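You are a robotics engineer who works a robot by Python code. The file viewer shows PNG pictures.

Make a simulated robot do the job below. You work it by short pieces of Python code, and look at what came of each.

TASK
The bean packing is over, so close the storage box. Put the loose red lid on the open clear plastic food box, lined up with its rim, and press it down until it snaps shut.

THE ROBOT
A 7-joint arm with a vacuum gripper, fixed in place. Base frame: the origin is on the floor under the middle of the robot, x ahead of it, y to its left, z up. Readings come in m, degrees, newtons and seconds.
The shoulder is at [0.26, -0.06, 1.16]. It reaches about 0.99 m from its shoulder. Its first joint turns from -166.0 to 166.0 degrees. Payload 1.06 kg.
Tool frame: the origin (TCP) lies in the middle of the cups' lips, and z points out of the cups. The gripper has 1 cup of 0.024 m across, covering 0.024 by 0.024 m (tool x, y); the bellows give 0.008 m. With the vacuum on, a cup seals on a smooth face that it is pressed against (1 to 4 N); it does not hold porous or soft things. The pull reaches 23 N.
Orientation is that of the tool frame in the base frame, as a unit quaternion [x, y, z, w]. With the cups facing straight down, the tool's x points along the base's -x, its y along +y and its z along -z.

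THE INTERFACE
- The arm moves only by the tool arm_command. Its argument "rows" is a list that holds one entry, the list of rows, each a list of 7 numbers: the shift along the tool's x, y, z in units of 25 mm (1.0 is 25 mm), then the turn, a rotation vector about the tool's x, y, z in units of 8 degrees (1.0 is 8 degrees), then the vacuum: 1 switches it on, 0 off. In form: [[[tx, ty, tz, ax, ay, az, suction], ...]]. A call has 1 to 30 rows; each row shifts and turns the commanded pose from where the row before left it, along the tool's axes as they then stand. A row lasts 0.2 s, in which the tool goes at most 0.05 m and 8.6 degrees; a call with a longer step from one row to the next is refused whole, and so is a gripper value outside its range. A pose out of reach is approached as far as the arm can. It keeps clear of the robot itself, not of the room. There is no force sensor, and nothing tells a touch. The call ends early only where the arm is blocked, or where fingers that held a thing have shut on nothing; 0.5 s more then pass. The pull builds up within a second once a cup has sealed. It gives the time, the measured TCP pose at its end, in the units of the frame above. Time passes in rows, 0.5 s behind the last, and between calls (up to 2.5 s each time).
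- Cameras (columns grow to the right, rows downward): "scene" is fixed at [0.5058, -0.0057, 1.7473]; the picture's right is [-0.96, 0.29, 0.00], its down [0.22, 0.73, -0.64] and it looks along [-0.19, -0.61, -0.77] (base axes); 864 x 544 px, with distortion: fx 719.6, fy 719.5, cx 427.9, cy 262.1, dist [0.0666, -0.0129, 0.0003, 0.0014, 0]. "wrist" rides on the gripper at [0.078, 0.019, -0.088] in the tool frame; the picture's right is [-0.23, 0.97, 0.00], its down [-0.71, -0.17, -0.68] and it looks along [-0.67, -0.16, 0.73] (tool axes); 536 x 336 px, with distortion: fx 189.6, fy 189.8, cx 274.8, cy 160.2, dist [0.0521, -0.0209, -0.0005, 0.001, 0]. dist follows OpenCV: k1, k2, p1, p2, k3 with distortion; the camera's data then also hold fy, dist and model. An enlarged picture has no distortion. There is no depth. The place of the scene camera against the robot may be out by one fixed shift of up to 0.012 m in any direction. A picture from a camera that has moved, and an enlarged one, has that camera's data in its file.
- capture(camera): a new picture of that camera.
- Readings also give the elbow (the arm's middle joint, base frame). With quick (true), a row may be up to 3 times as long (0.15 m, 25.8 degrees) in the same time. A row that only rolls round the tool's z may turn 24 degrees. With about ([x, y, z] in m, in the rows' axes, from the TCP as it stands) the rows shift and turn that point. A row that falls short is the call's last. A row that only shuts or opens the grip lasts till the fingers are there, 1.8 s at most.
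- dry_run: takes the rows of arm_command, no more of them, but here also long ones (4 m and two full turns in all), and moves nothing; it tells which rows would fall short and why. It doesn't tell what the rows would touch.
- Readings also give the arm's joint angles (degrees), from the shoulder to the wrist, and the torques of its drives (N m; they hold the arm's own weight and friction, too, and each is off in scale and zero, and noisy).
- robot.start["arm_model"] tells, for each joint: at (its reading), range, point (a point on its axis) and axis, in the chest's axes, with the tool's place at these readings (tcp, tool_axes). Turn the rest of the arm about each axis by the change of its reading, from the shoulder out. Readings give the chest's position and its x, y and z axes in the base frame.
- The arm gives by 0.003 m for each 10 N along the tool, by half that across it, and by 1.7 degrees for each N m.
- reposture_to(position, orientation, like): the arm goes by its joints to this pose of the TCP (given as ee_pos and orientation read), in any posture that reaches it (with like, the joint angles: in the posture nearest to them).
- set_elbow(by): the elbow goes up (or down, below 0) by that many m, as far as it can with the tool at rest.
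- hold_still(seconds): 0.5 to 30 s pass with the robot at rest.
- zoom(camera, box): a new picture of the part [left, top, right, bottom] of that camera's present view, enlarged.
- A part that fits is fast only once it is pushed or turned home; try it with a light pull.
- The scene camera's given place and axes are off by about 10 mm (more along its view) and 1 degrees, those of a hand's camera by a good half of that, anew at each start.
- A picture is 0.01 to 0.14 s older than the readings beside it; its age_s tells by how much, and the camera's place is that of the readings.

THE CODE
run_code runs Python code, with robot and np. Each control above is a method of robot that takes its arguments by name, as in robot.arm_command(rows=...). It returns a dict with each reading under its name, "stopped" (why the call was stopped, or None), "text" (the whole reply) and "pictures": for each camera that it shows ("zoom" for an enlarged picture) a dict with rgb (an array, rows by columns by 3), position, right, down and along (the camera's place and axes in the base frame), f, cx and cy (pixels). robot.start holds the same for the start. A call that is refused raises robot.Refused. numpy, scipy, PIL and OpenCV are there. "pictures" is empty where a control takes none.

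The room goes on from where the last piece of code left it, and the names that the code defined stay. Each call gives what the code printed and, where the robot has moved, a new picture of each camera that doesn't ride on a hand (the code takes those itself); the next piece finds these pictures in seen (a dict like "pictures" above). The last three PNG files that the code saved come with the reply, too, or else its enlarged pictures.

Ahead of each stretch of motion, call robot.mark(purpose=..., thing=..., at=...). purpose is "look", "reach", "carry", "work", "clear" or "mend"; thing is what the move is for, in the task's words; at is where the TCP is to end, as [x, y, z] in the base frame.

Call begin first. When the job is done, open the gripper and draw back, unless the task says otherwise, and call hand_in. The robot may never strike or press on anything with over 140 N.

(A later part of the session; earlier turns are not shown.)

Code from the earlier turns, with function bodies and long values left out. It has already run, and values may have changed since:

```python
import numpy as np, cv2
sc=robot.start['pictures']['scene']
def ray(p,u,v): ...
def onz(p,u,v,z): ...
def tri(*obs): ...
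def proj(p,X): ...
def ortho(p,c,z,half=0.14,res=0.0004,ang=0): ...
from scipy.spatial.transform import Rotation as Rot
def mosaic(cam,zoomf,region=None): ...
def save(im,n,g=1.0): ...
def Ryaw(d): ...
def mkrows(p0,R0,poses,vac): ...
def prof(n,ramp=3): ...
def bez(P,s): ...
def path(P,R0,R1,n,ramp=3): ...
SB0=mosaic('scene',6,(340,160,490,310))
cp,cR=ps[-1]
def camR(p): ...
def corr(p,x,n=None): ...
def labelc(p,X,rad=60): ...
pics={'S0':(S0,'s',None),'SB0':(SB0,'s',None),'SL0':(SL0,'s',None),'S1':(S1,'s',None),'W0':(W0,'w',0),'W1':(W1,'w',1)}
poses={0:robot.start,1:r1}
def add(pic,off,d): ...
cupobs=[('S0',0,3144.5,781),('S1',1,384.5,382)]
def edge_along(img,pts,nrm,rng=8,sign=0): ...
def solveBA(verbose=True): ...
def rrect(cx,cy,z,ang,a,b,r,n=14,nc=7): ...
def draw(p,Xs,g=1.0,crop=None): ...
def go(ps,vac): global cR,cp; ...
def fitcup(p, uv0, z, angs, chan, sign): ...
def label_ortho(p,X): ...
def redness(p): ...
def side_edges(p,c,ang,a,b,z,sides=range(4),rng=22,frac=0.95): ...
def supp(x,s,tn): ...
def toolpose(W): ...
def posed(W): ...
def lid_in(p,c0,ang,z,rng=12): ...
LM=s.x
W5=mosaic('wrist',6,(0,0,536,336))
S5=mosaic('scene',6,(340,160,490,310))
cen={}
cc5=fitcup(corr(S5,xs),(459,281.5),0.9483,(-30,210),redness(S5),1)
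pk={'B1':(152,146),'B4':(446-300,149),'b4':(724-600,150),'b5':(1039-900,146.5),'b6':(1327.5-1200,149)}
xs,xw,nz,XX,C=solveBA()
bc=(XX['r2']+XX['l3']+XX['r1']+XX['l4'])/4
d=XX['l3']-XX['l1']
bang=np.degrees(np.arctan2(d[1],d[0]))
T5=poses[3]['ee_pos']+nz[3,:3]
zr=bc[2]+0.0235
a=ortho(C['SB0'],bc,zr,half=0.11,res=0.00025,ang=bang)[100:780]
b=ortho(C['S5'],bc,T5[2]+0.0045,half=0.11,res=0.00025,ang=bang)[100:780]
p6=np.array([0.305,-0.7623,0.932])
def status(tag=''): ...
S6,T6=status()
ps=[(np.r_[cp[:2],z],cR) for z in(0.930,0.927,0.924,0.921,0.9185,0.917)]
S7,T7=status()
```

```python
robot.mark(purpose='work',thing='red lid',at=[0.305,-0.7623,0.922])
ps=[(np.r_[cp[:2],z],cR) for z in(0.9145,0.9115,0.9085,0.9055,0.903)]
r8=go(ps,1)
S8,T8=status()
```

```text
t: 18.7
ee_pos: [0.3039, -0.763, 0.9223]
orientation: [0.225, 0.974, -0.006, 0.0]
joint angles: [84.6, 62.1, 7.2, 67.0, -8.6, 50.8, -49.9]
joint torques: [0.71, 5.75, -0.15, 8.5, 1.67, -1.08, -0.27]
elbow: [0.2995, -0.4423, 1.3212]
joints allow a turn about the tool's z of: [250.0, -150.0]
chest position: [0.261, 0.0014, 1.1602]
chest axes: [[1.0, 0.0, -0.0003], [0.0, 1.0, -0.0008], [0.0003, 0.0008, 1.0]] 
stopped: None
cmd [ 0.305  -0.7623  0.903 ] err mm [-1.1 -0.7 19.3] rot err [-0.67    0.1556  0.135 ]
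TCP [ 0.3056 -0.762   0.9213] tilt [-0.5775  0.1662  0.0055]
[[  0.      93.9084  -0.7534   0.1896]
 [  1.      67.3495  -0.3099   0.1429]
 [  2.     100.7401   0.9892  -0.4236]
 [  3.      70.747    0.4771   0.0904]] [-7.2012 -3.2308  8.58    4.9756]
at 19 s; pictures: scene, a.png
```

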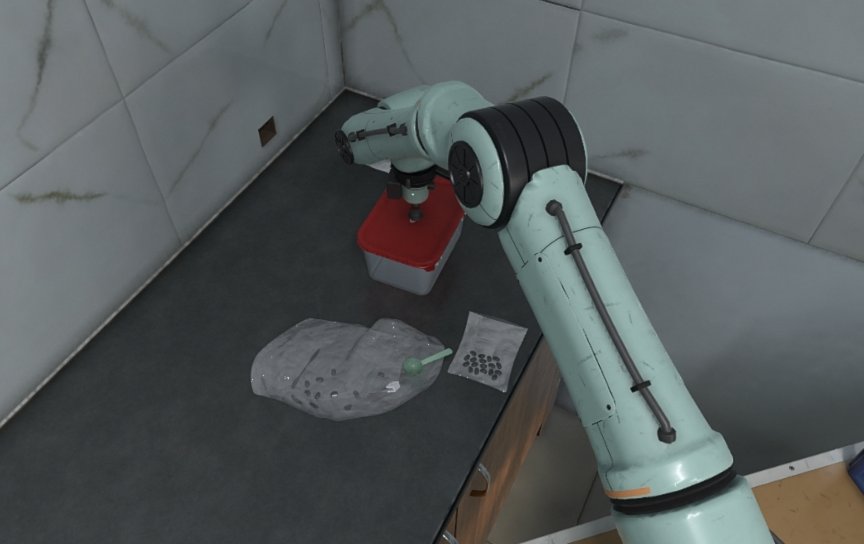

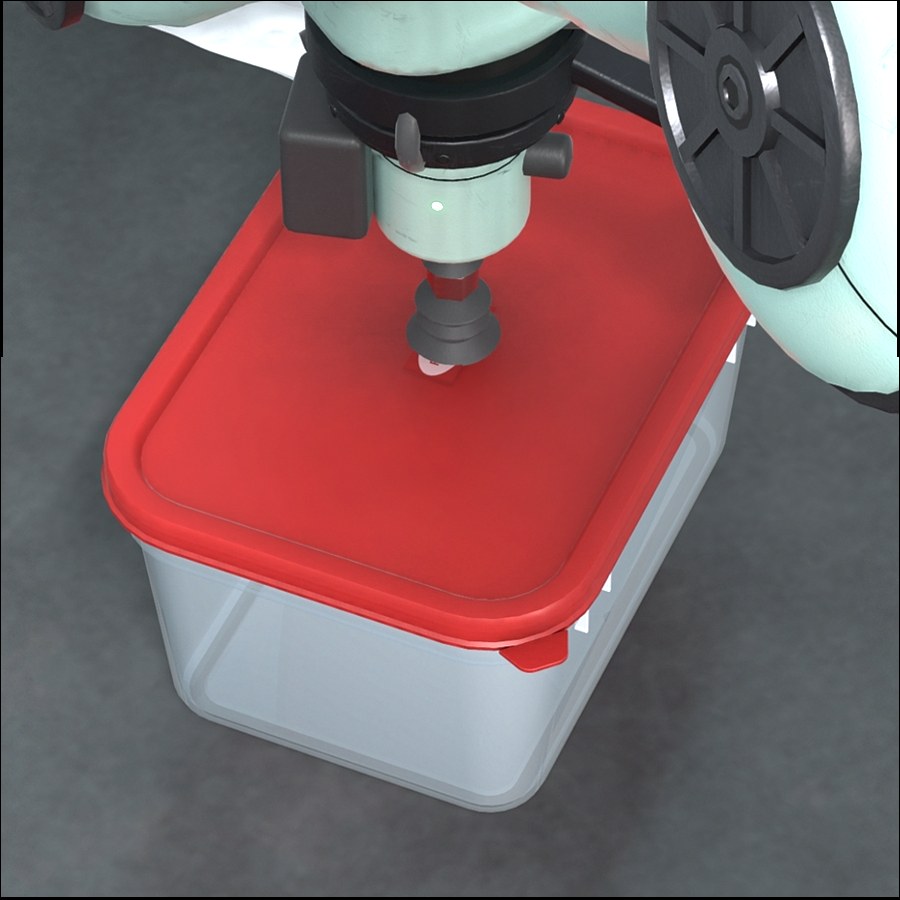

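```python
def shift(A,B,box):
    l,t,r,b=box;a=A['rgb'][t:b,l:r].mean(2).astype(np.float32);bb=B['rgb'][t-14:b+14,l-14:r+14].mean(2).astype(np.float32)
    a=cv2.resize(a,None,fx=4,fy=4,interpolation=cv2.INTER_CUBIC);bb=cv2.resize(bb,None,fx=4,fy=4,interpolation=cv2.INTER_CUBIC)
    m=cv2.matchTemplate(bb,a,cv2.TM_CCOEFF_NORMED);_,mx,_,loc=cv2.minMaxLoc(m);return loc[0]/4-14,loc[1]/4-14,round(mx,2)
for n,S in(('5',S5),('6',S6),('7',S7),('8',S8)):
    print(n,[shift(SB0,S,b) for b in((440,740,570,830),(160,650,250,740),(700,420,745,500))])
    if n!='5':
        t=lid_in(corr(S,xs),bc,bang,0.9363,rng=40);print('   ',np.array([h-supp([0,0,*LM[2:]],s,tn) for s,h,tn,_ in t]),np.array(t)[:,3])
W8=mosaic('wrist',3,(0,0,536,260));save(W8['rgb'],'b.png',1.2)
t=lid_in(corr(W8,xw),bc,bang,0.935,rng=20);print('   ',np.array([h-supp([0,0,*LM[2:]],s,tn) for s,h,tn,_ in t]),np.array(t))
save(np.vstack([np.hstack([cv2.resize(S['rgb'][400:600,80:280],None,fx=2,fy=2,interpolation=cv2.INTER_CUBIC) for S in(SB0,S6,S8)]),np.hstack([cv2.resize(S['rgb'][510:710,450:650],None,fx=2,fy=2,interpolation=cv2.INTER_CUBIC) for S in(SB0,S6,S8)])]),'a.png',2)
```

```text
5 [(0.0, 0.25, 1.0), (0.0, 0.0, 1.0), (0.0, 0.25, 1.0)]
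6 [(-0.75, 5.0, 0.99), (-1.0, 4.75, 0.99), (-0.25, 4.25, 1.0)]
    [ 0.1431 -0.4228 -0.4942  0.5232] [-0.233  -0.2748 -0.174  -0.4184]
7 [(-0.75, 4.75, 0.99), (-1.25, 4.5, 0.99), (-0.5, 3.75, 1.0)]
    [ 0.299  -0.2668 -1.1606  0.3397] [0.14   0.1661 0.1522 0.0525]
8 [(-0.75, 4.5, 0.99), (-1.25, 4.25, 0.99), (-0.25, 3.0, 1.0)]
    [ 1.1141  0.1665 -2.2904 -0.2632] [ 0.2184  0.1454 -0.4868  0.0766]
    [ 0.5134 -0.9848 -3.0231 -1.2281] [[ 0.     92.8518  1.2234 -0.0209]
 [ 1.     67.6825 -0.1192  0.1125]
 [ 2.     89.312   1.2192  0.5103]
 [ 3.     65.6175  1.9066 -0.3038]]
at 19 s; pictures: b.png, a.png
```

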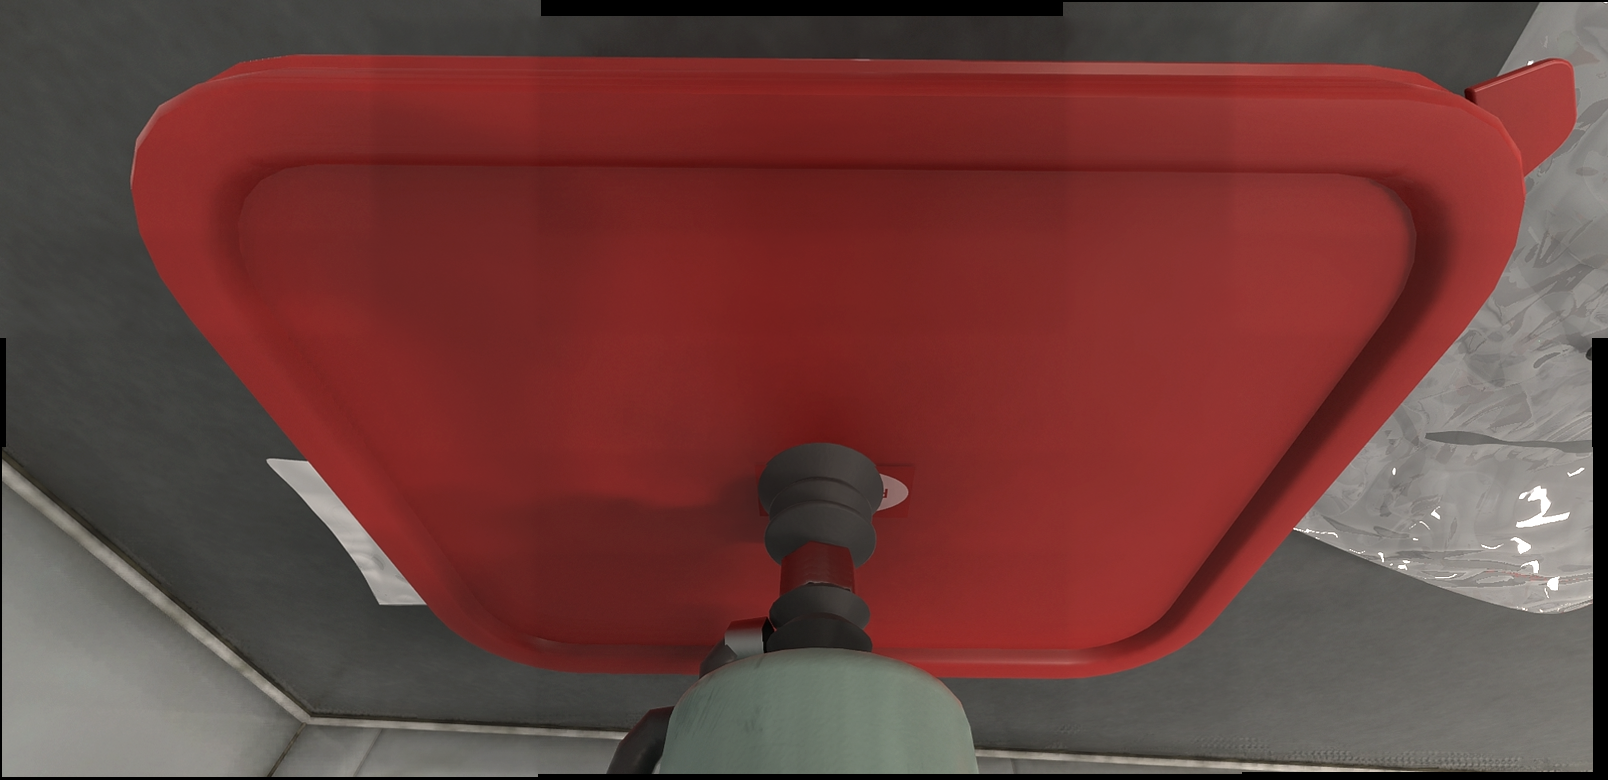

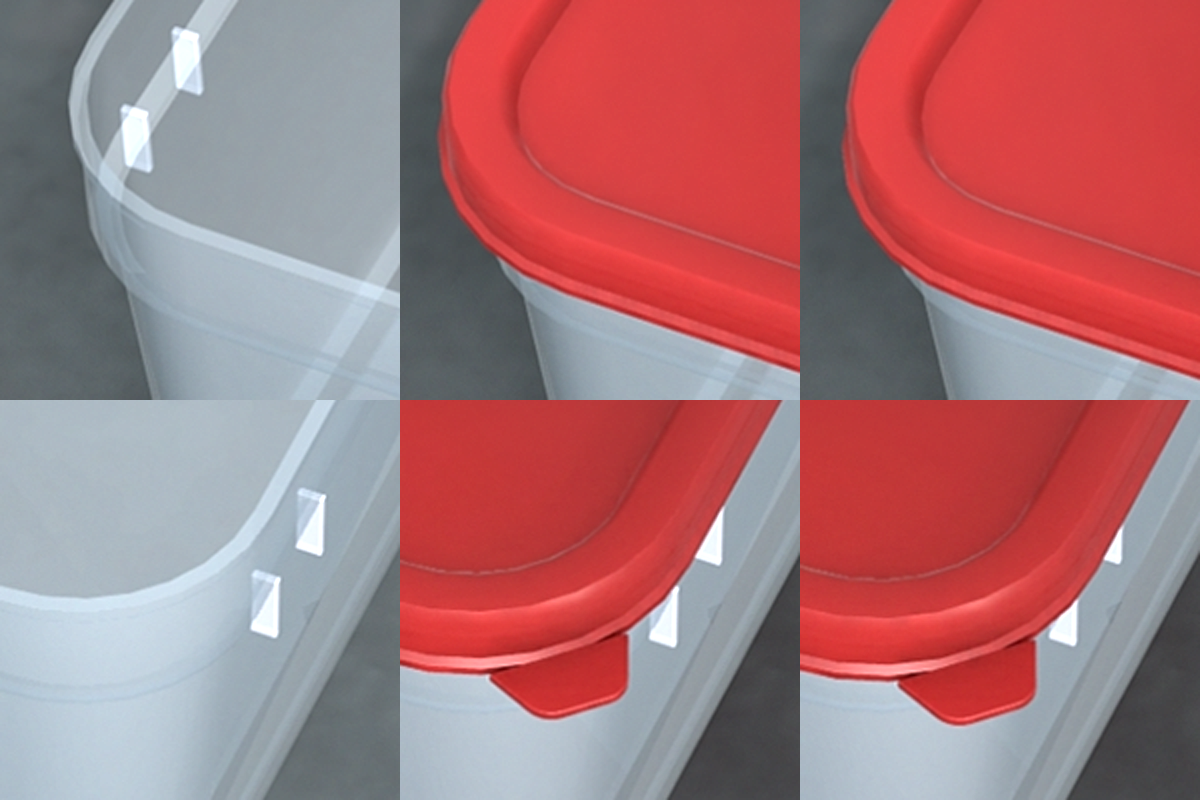

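```python
robot.mark(purpose='work',thing='red lid',at=[0.305,-0.7623,0.920])
ps=[(np.r_[cp[:2],z],cR) for z in(0.901,0.8985,0.896)]
r9=go(ps,1)
S9,T9=status()
def rep(S,z=0.9363):
    print([shift(SB0,S,b) for b in((440,740,570,830),(160,650,250,740),(700,420,745,500))])
    t=lid_in(corr(S,xs),bc,bang,z,rng=40);print('   ',np.array([h-supp([0,0,*LM[2:]],s,tn) for s,h,tn,_ in t]),np.array(t)[:,3])
rep(S8);rep(S9)
```

```text
t: 19.5
ee_pos: [0.3038, -0.7634, 0.9219]
orientation: [0.225, 0.974, -0.009, 0.0]
joint angles: [84.5, 62.2, 7.1, 67.1, -8.6, 50.4, -49.8]
joint torques: [0.84, 15.23, 0.77, 12.68, 2.57, -1.04, -0.31]
elbow: [0.3023, -0.4392, 1.3177]
joints allow a turn about the tool's z of: [250.0, -150.0]
chest position: [0.2613, 0.0012, 1.159]
chest axes: [[1.0, 0.0, -0.0002], [0.0, 1.0, -0.0013], [0.0002, 0.0013, 1.0]] 
stopped: None
cmd [ 0.305  -0.7623  0.896 ] err mm [-1.2 -1.1 25.9] rot err [-1.0049  0.2334  0.135 ]
TCP [ 0.3045 -0.7625  0.9228] tilt [-1.0172  0.224   0.1217]
[[ 0.     94.9568 -0.7536  0.2187]
 [ 1.     67.7578 -0.31    0.1468]
 [ 2.     99.232   0.9892 -1.483 ]
 [ 3.     70.0928  0.4772  0.1092]] [-6.1542 -2.8233  7.0718  4.3213]
[(-0.75, 4.5, 0.99), (-1.25, 4.25, 0.99), (-0.25, 3.0, 1.0)]
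    [ 1.1141  0.1665 -2.2904 -0.2632] [ 0.2184  0.1454 -0.4868  0.0766]
[(-0.75, 4.25, 0.99), (-1.25, 4.0, 0.99), (-0.5, 3.0, 1.0)]
    [ 1.0088  0.0928 -2.2238 -0.189 ] [ 0.2017  0.1357 -1.7327  0.0746]
at 20 s; pictures: scene, a.png
```

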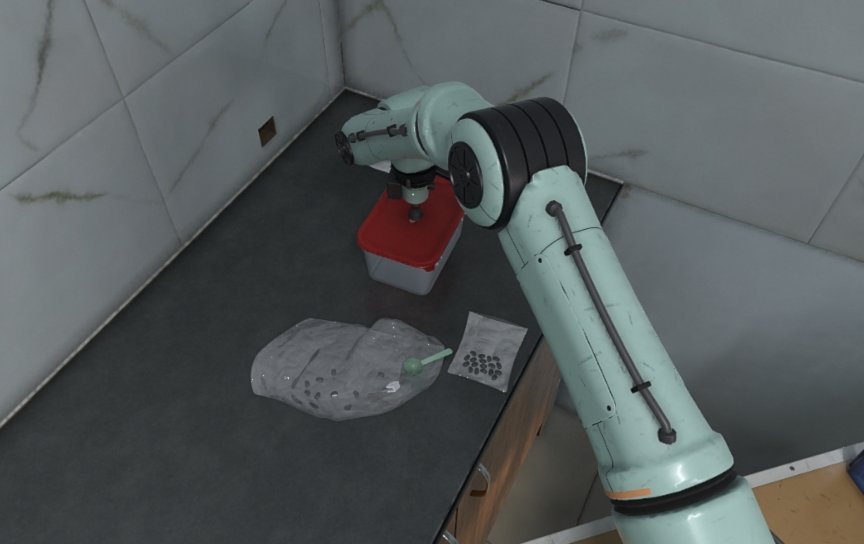

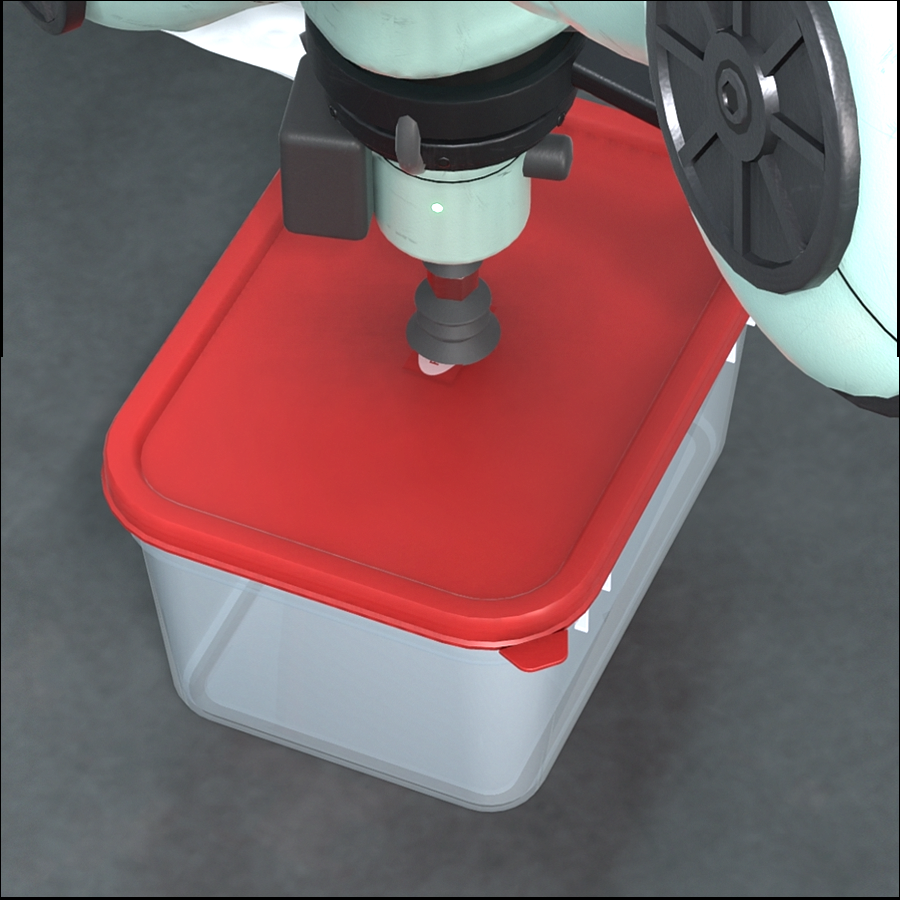

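```python
robot.mark(purpose='work',thing='red lid',at=[0.305,-0.7623,0.9365])
ps=[(np.r_[cp[:2],z],cR) for z in(0.903,0.914,0.924,0.930,0.934,0.9365)]
r10=go(ps,1)
S10,T10=status();rep(S10)
print('box',[shift(S9,S10,b) for b in((440,740,570,830),(160,650,250,740),(700,430,745,500))])
print('lid',[shift(S9,S10,b) for b in((490,600,575,680),(90,420,170,520))])
```

```text
t: 21.1
ee_pos: [0.3043, -0.7617, 0.9384]
orientation: [0.225, 0.974, -0.002, -0.002]
joint angles: [84.7, 60.6, 7.2, 67.4, -8.2, 52.4, -50.1]
joint torques: [0.7, -16.55, 0.7, -0.94, 0.34, -0.12, -0.28]
elbow: [0.2996, -0.4366, 1.3287]
joints allow a turn about the tool's z of: [250.0, -150.0]
chest position: [0.2605, -0.0017, 1.1584]
chest axes: [[1.0, 0.0, -0.0006], [0.0, 1.0, 0.0009], [0.0006, -0.0009, 1.0]] 
stopped: None
cmd [ 0.305  -0.7623  0.9365] err mm [-0.7  0.6  1.9] rot err [-0.1715  0.2752  0.135 ]
TCP [ 0.3044 -0.7618  0.9372] tilt [-0.0909  0.1377  0.1174]
[[ 0.     95.4719 -0.7663  0.4979]
 [ 1.     68.2052 -0.3149 -0.0374]
 [ 2.     97.1619  1.0042  0.4934]
 [ 3.     69.3154  0.4847 -0.2387]] [-5.7667 -2.4254  4.9909  3.5404]
[(-4.75, -14.0, 0.93), (-1.0, -14.0, 0.92), (-3.0, -14.0, 0.97)]
    [-9.5123 -3.9626  9.9031  5.8986] [ 0.4722 -0.0705  0.5198 -0.2606]
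box [(-6.5, -14.0, 0.88), (1.5, -14.0, 0.87), (-4.5, -14.0, 0.98)]
lid [(0.75, -14.0, 0.42), (-6.5, -14.0, 0.74)]
at 21 s; pictures: scene, a.png
```

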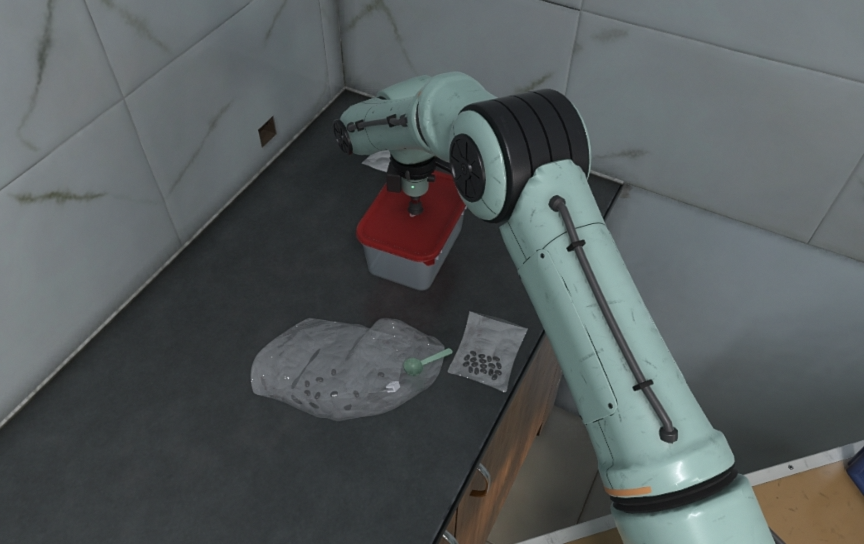

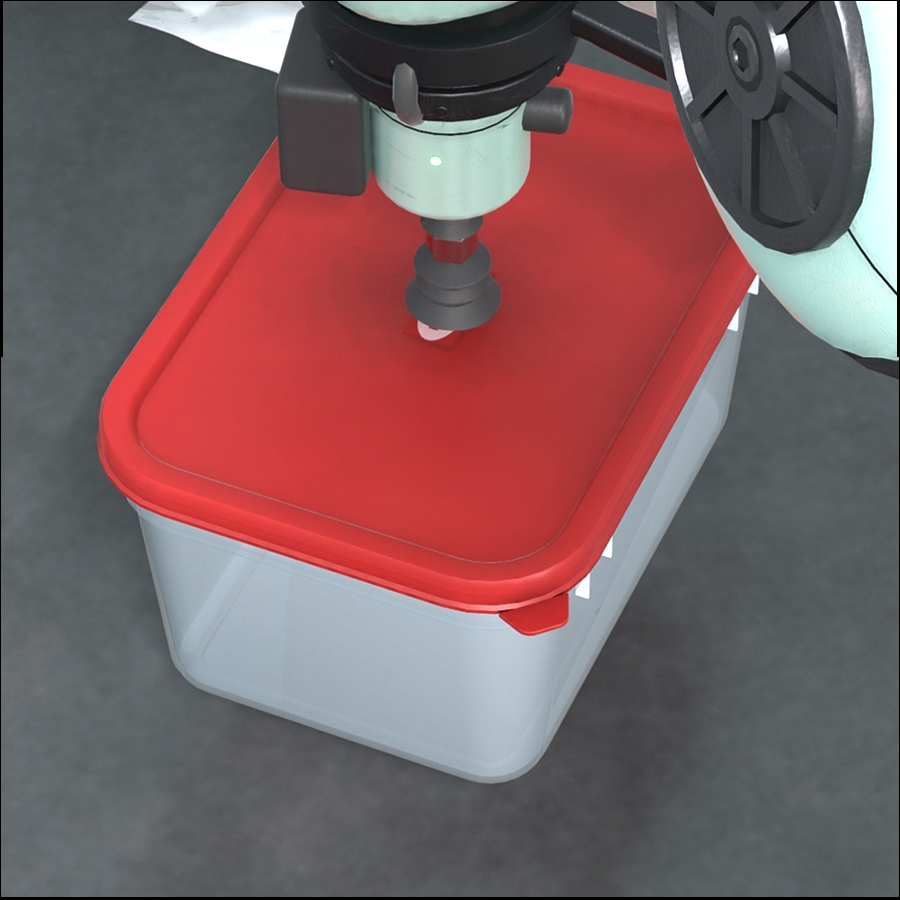

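```python
robot.mark(purpose='carry',thing='closed food box',at=[0.305,-0.7623,0.9225])
ps=[(np.r_[cp[:2],z],cR) for z in(0.9335,0.929,0.9255,0.9235,0.9225,0.9225,0.9225)]
r11=go(ps,[1,1,1,1,1,1,0])
S11,T11=status();rep(S11)
```

```text
t: 23.0
ee_pos: [0.305, -0.7621, 0.9266]
orientation: [0.225, 0.974, -0.003, -0.002]
joint angles: [84.5, 61.5, 7.0, 67.6, -8.3, 51.2, -50.0]
joint torques: [0.58, -28.53, -0.25, -6.26, -0.62, -0.23, -0.26]
elbow: [0.3011, -0.4402, 1.3244]
joints allow a turn about the tool's z of: [250.0, -150.0]
chest position: [0.2609, -0.0007, 1.159]
chest axes: [[1.0, 0.0, -0.0007], [0.0, 1.0, 0.0014], [0.0007, -0.0014, 1.0]] 
stopped: None
cmd [ 0.305  -0.7623  0.9225] err mm [0.  0.2 4.1] rot err [-0.2831  0.3011  0.135 ]
TCP [ 0.3042 -0.7616  0.9256] tilt [-0.3062  0.2159  0.1396]
[[ 0.     97.488  -0.753   0.2065]
 [ 1.     68.6285 -0.31    0.1532]
 [ 2.     96.2482  0.9889  0.2212]
 [ 3.     68.7833  0.4772  0.0751]] [-3.6176 -1.9524  4.0883  3.0118]
[(-1.5, 5.5, 0.99), (-2.0, 5.0, 0.99), (-1.25, 4.25, 1.0)]
    [ 1.4499  0.101  -2.5657 -0.1783] [0.2131 0.1696 0.1439 0.07  ]
at 23 s; pictures: scene, a.png
```

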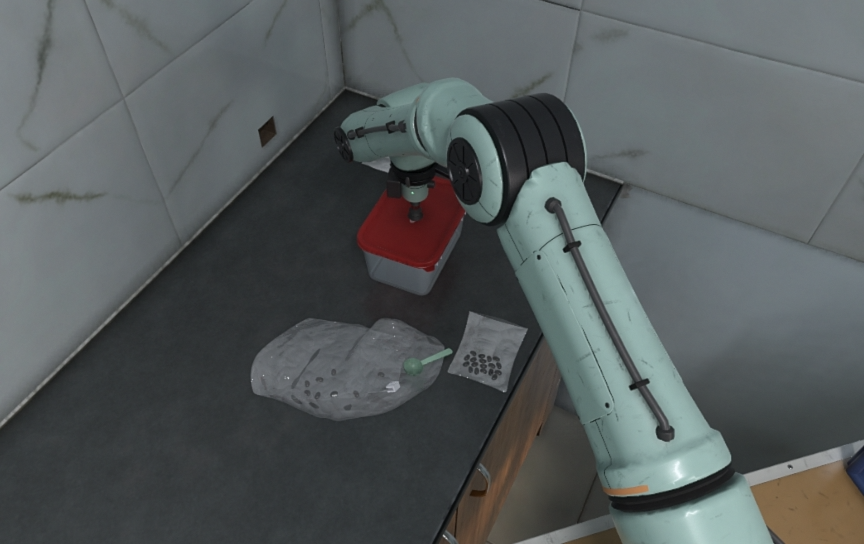

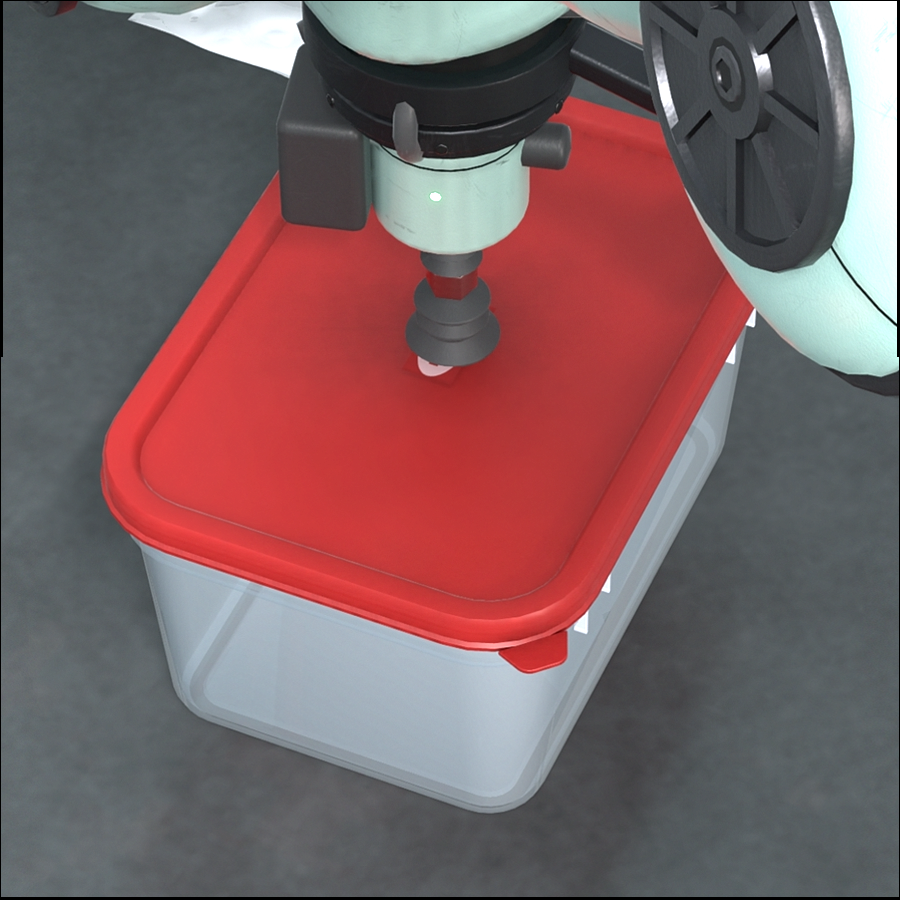

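```python
pe=np.array([0.24,-0.69,1.08])
robot.mark(purpose='clear',thing='red lid',at=pe.tolist())
r12=go(path([cp,[cp[0],cp[1],0.99],[cp[0]-0.005,cp[1]+0.005,1.04],pe],cR,cR,8,ramp=3),0)
S12=mosaic('scene',6,(340,160,490,310));rep(S12);save(S12['rgb'],'a.png',2)
z=robot.zoom(camera='wrist',box=[150,40,400,220])['pictures']['zoom'];save(cv2.resize(z['rgb'],None,fx=2,fy=2),'b.png',1.2)
fin=robot.capture(camera='scene')['pictures']['scene']
save(np.abs(fin['rgb'].astype(float)-sc['rgb']),'c.png',4)
```

```text
t: 25.0
ee_pos: [0.2392, -0.6895, 1.0808]
orientation: [0.225, 0.974, -0.003, -0.001]
joint angles: [90.5, 39.8, 7.4, 84.6, -6.1, 55.7, -55.4]
joint torques: [0.9, -27.04, -0.72, -8.32, -1.0, -0.16, -0.3]
elbow: [0.2602, -0.3538, 1.452]
joints allow a turn about the tool's z of: [260.0, -150.0]
chest position: [0.2609, -0.0007, 1.159]
chest axes: [[1.0, 0.0, -0.0007], [0.0, 1.0, 0.0014], [0.0007, -0.0014, 1.0]] 
stopped: None
cmd [ 0.24 -0.69  1.08] err mm [-0.8  0.5  0.8] rot err [-0.309   0.1895  0.135 ]
[(-1.25, 5.25, 1.0), (-2.0, 5.0, 0.99), (-1.25, 4.25, 1.0)]
    [ 1.4428  0.1431 -2.477  -0.1448] [0.2232 0.1395 0.2275 0.0825]
at 25 s; pictures: scene, a.png, b.png, c.png
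```

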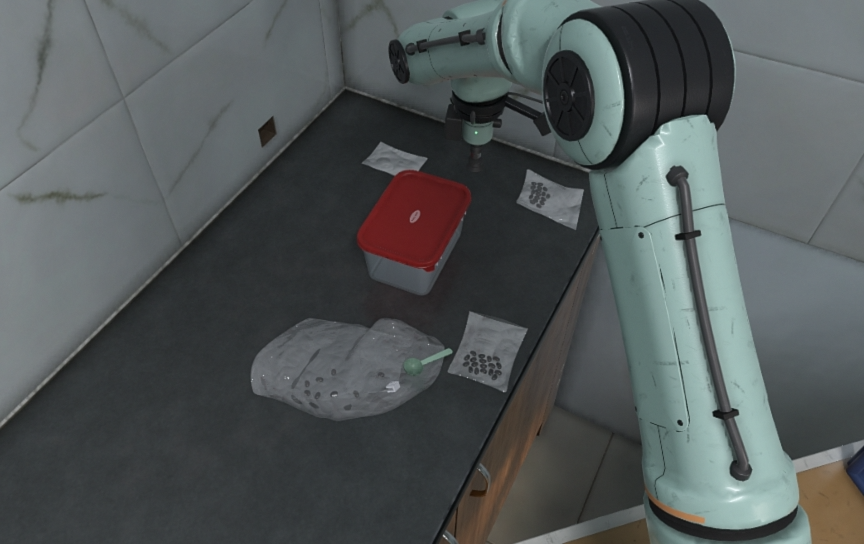

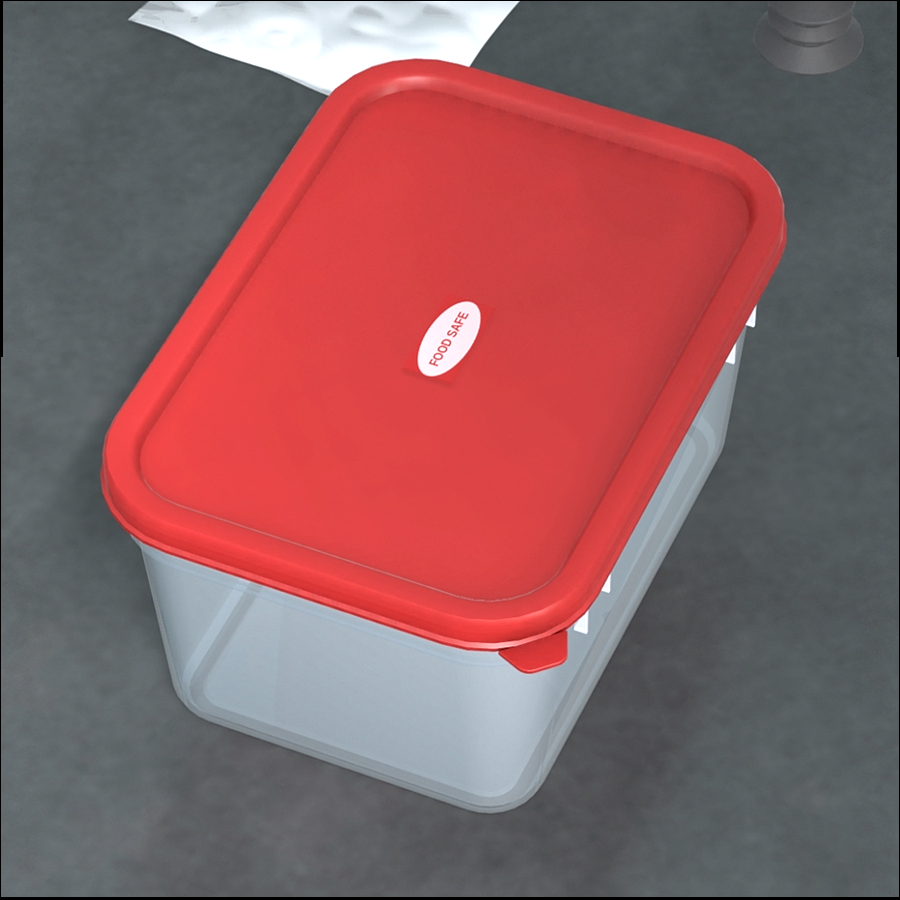

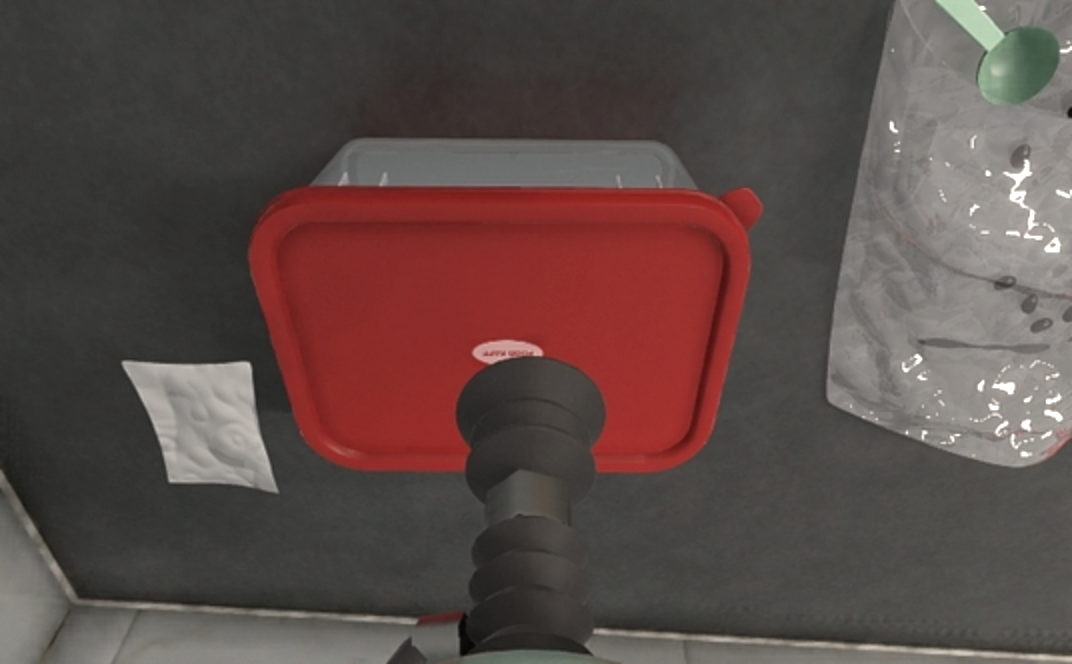

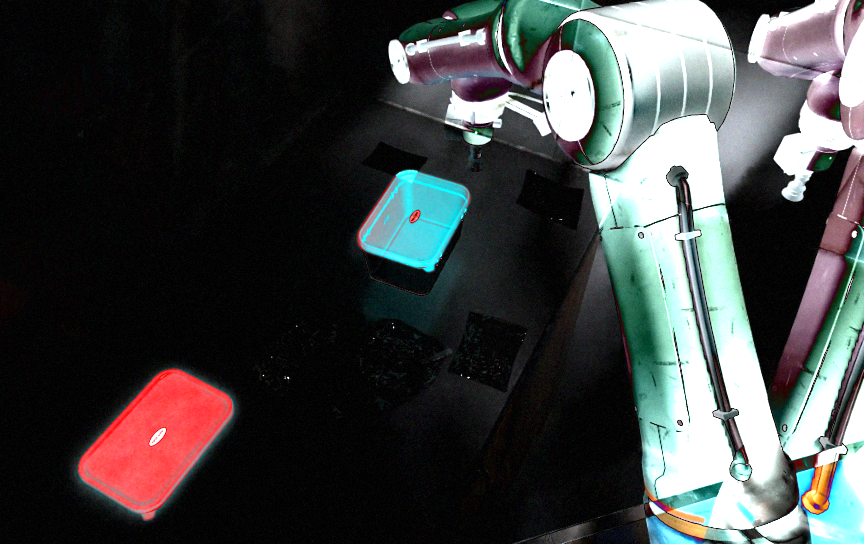

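Request:
hand_in()

```text
Handed in.
```

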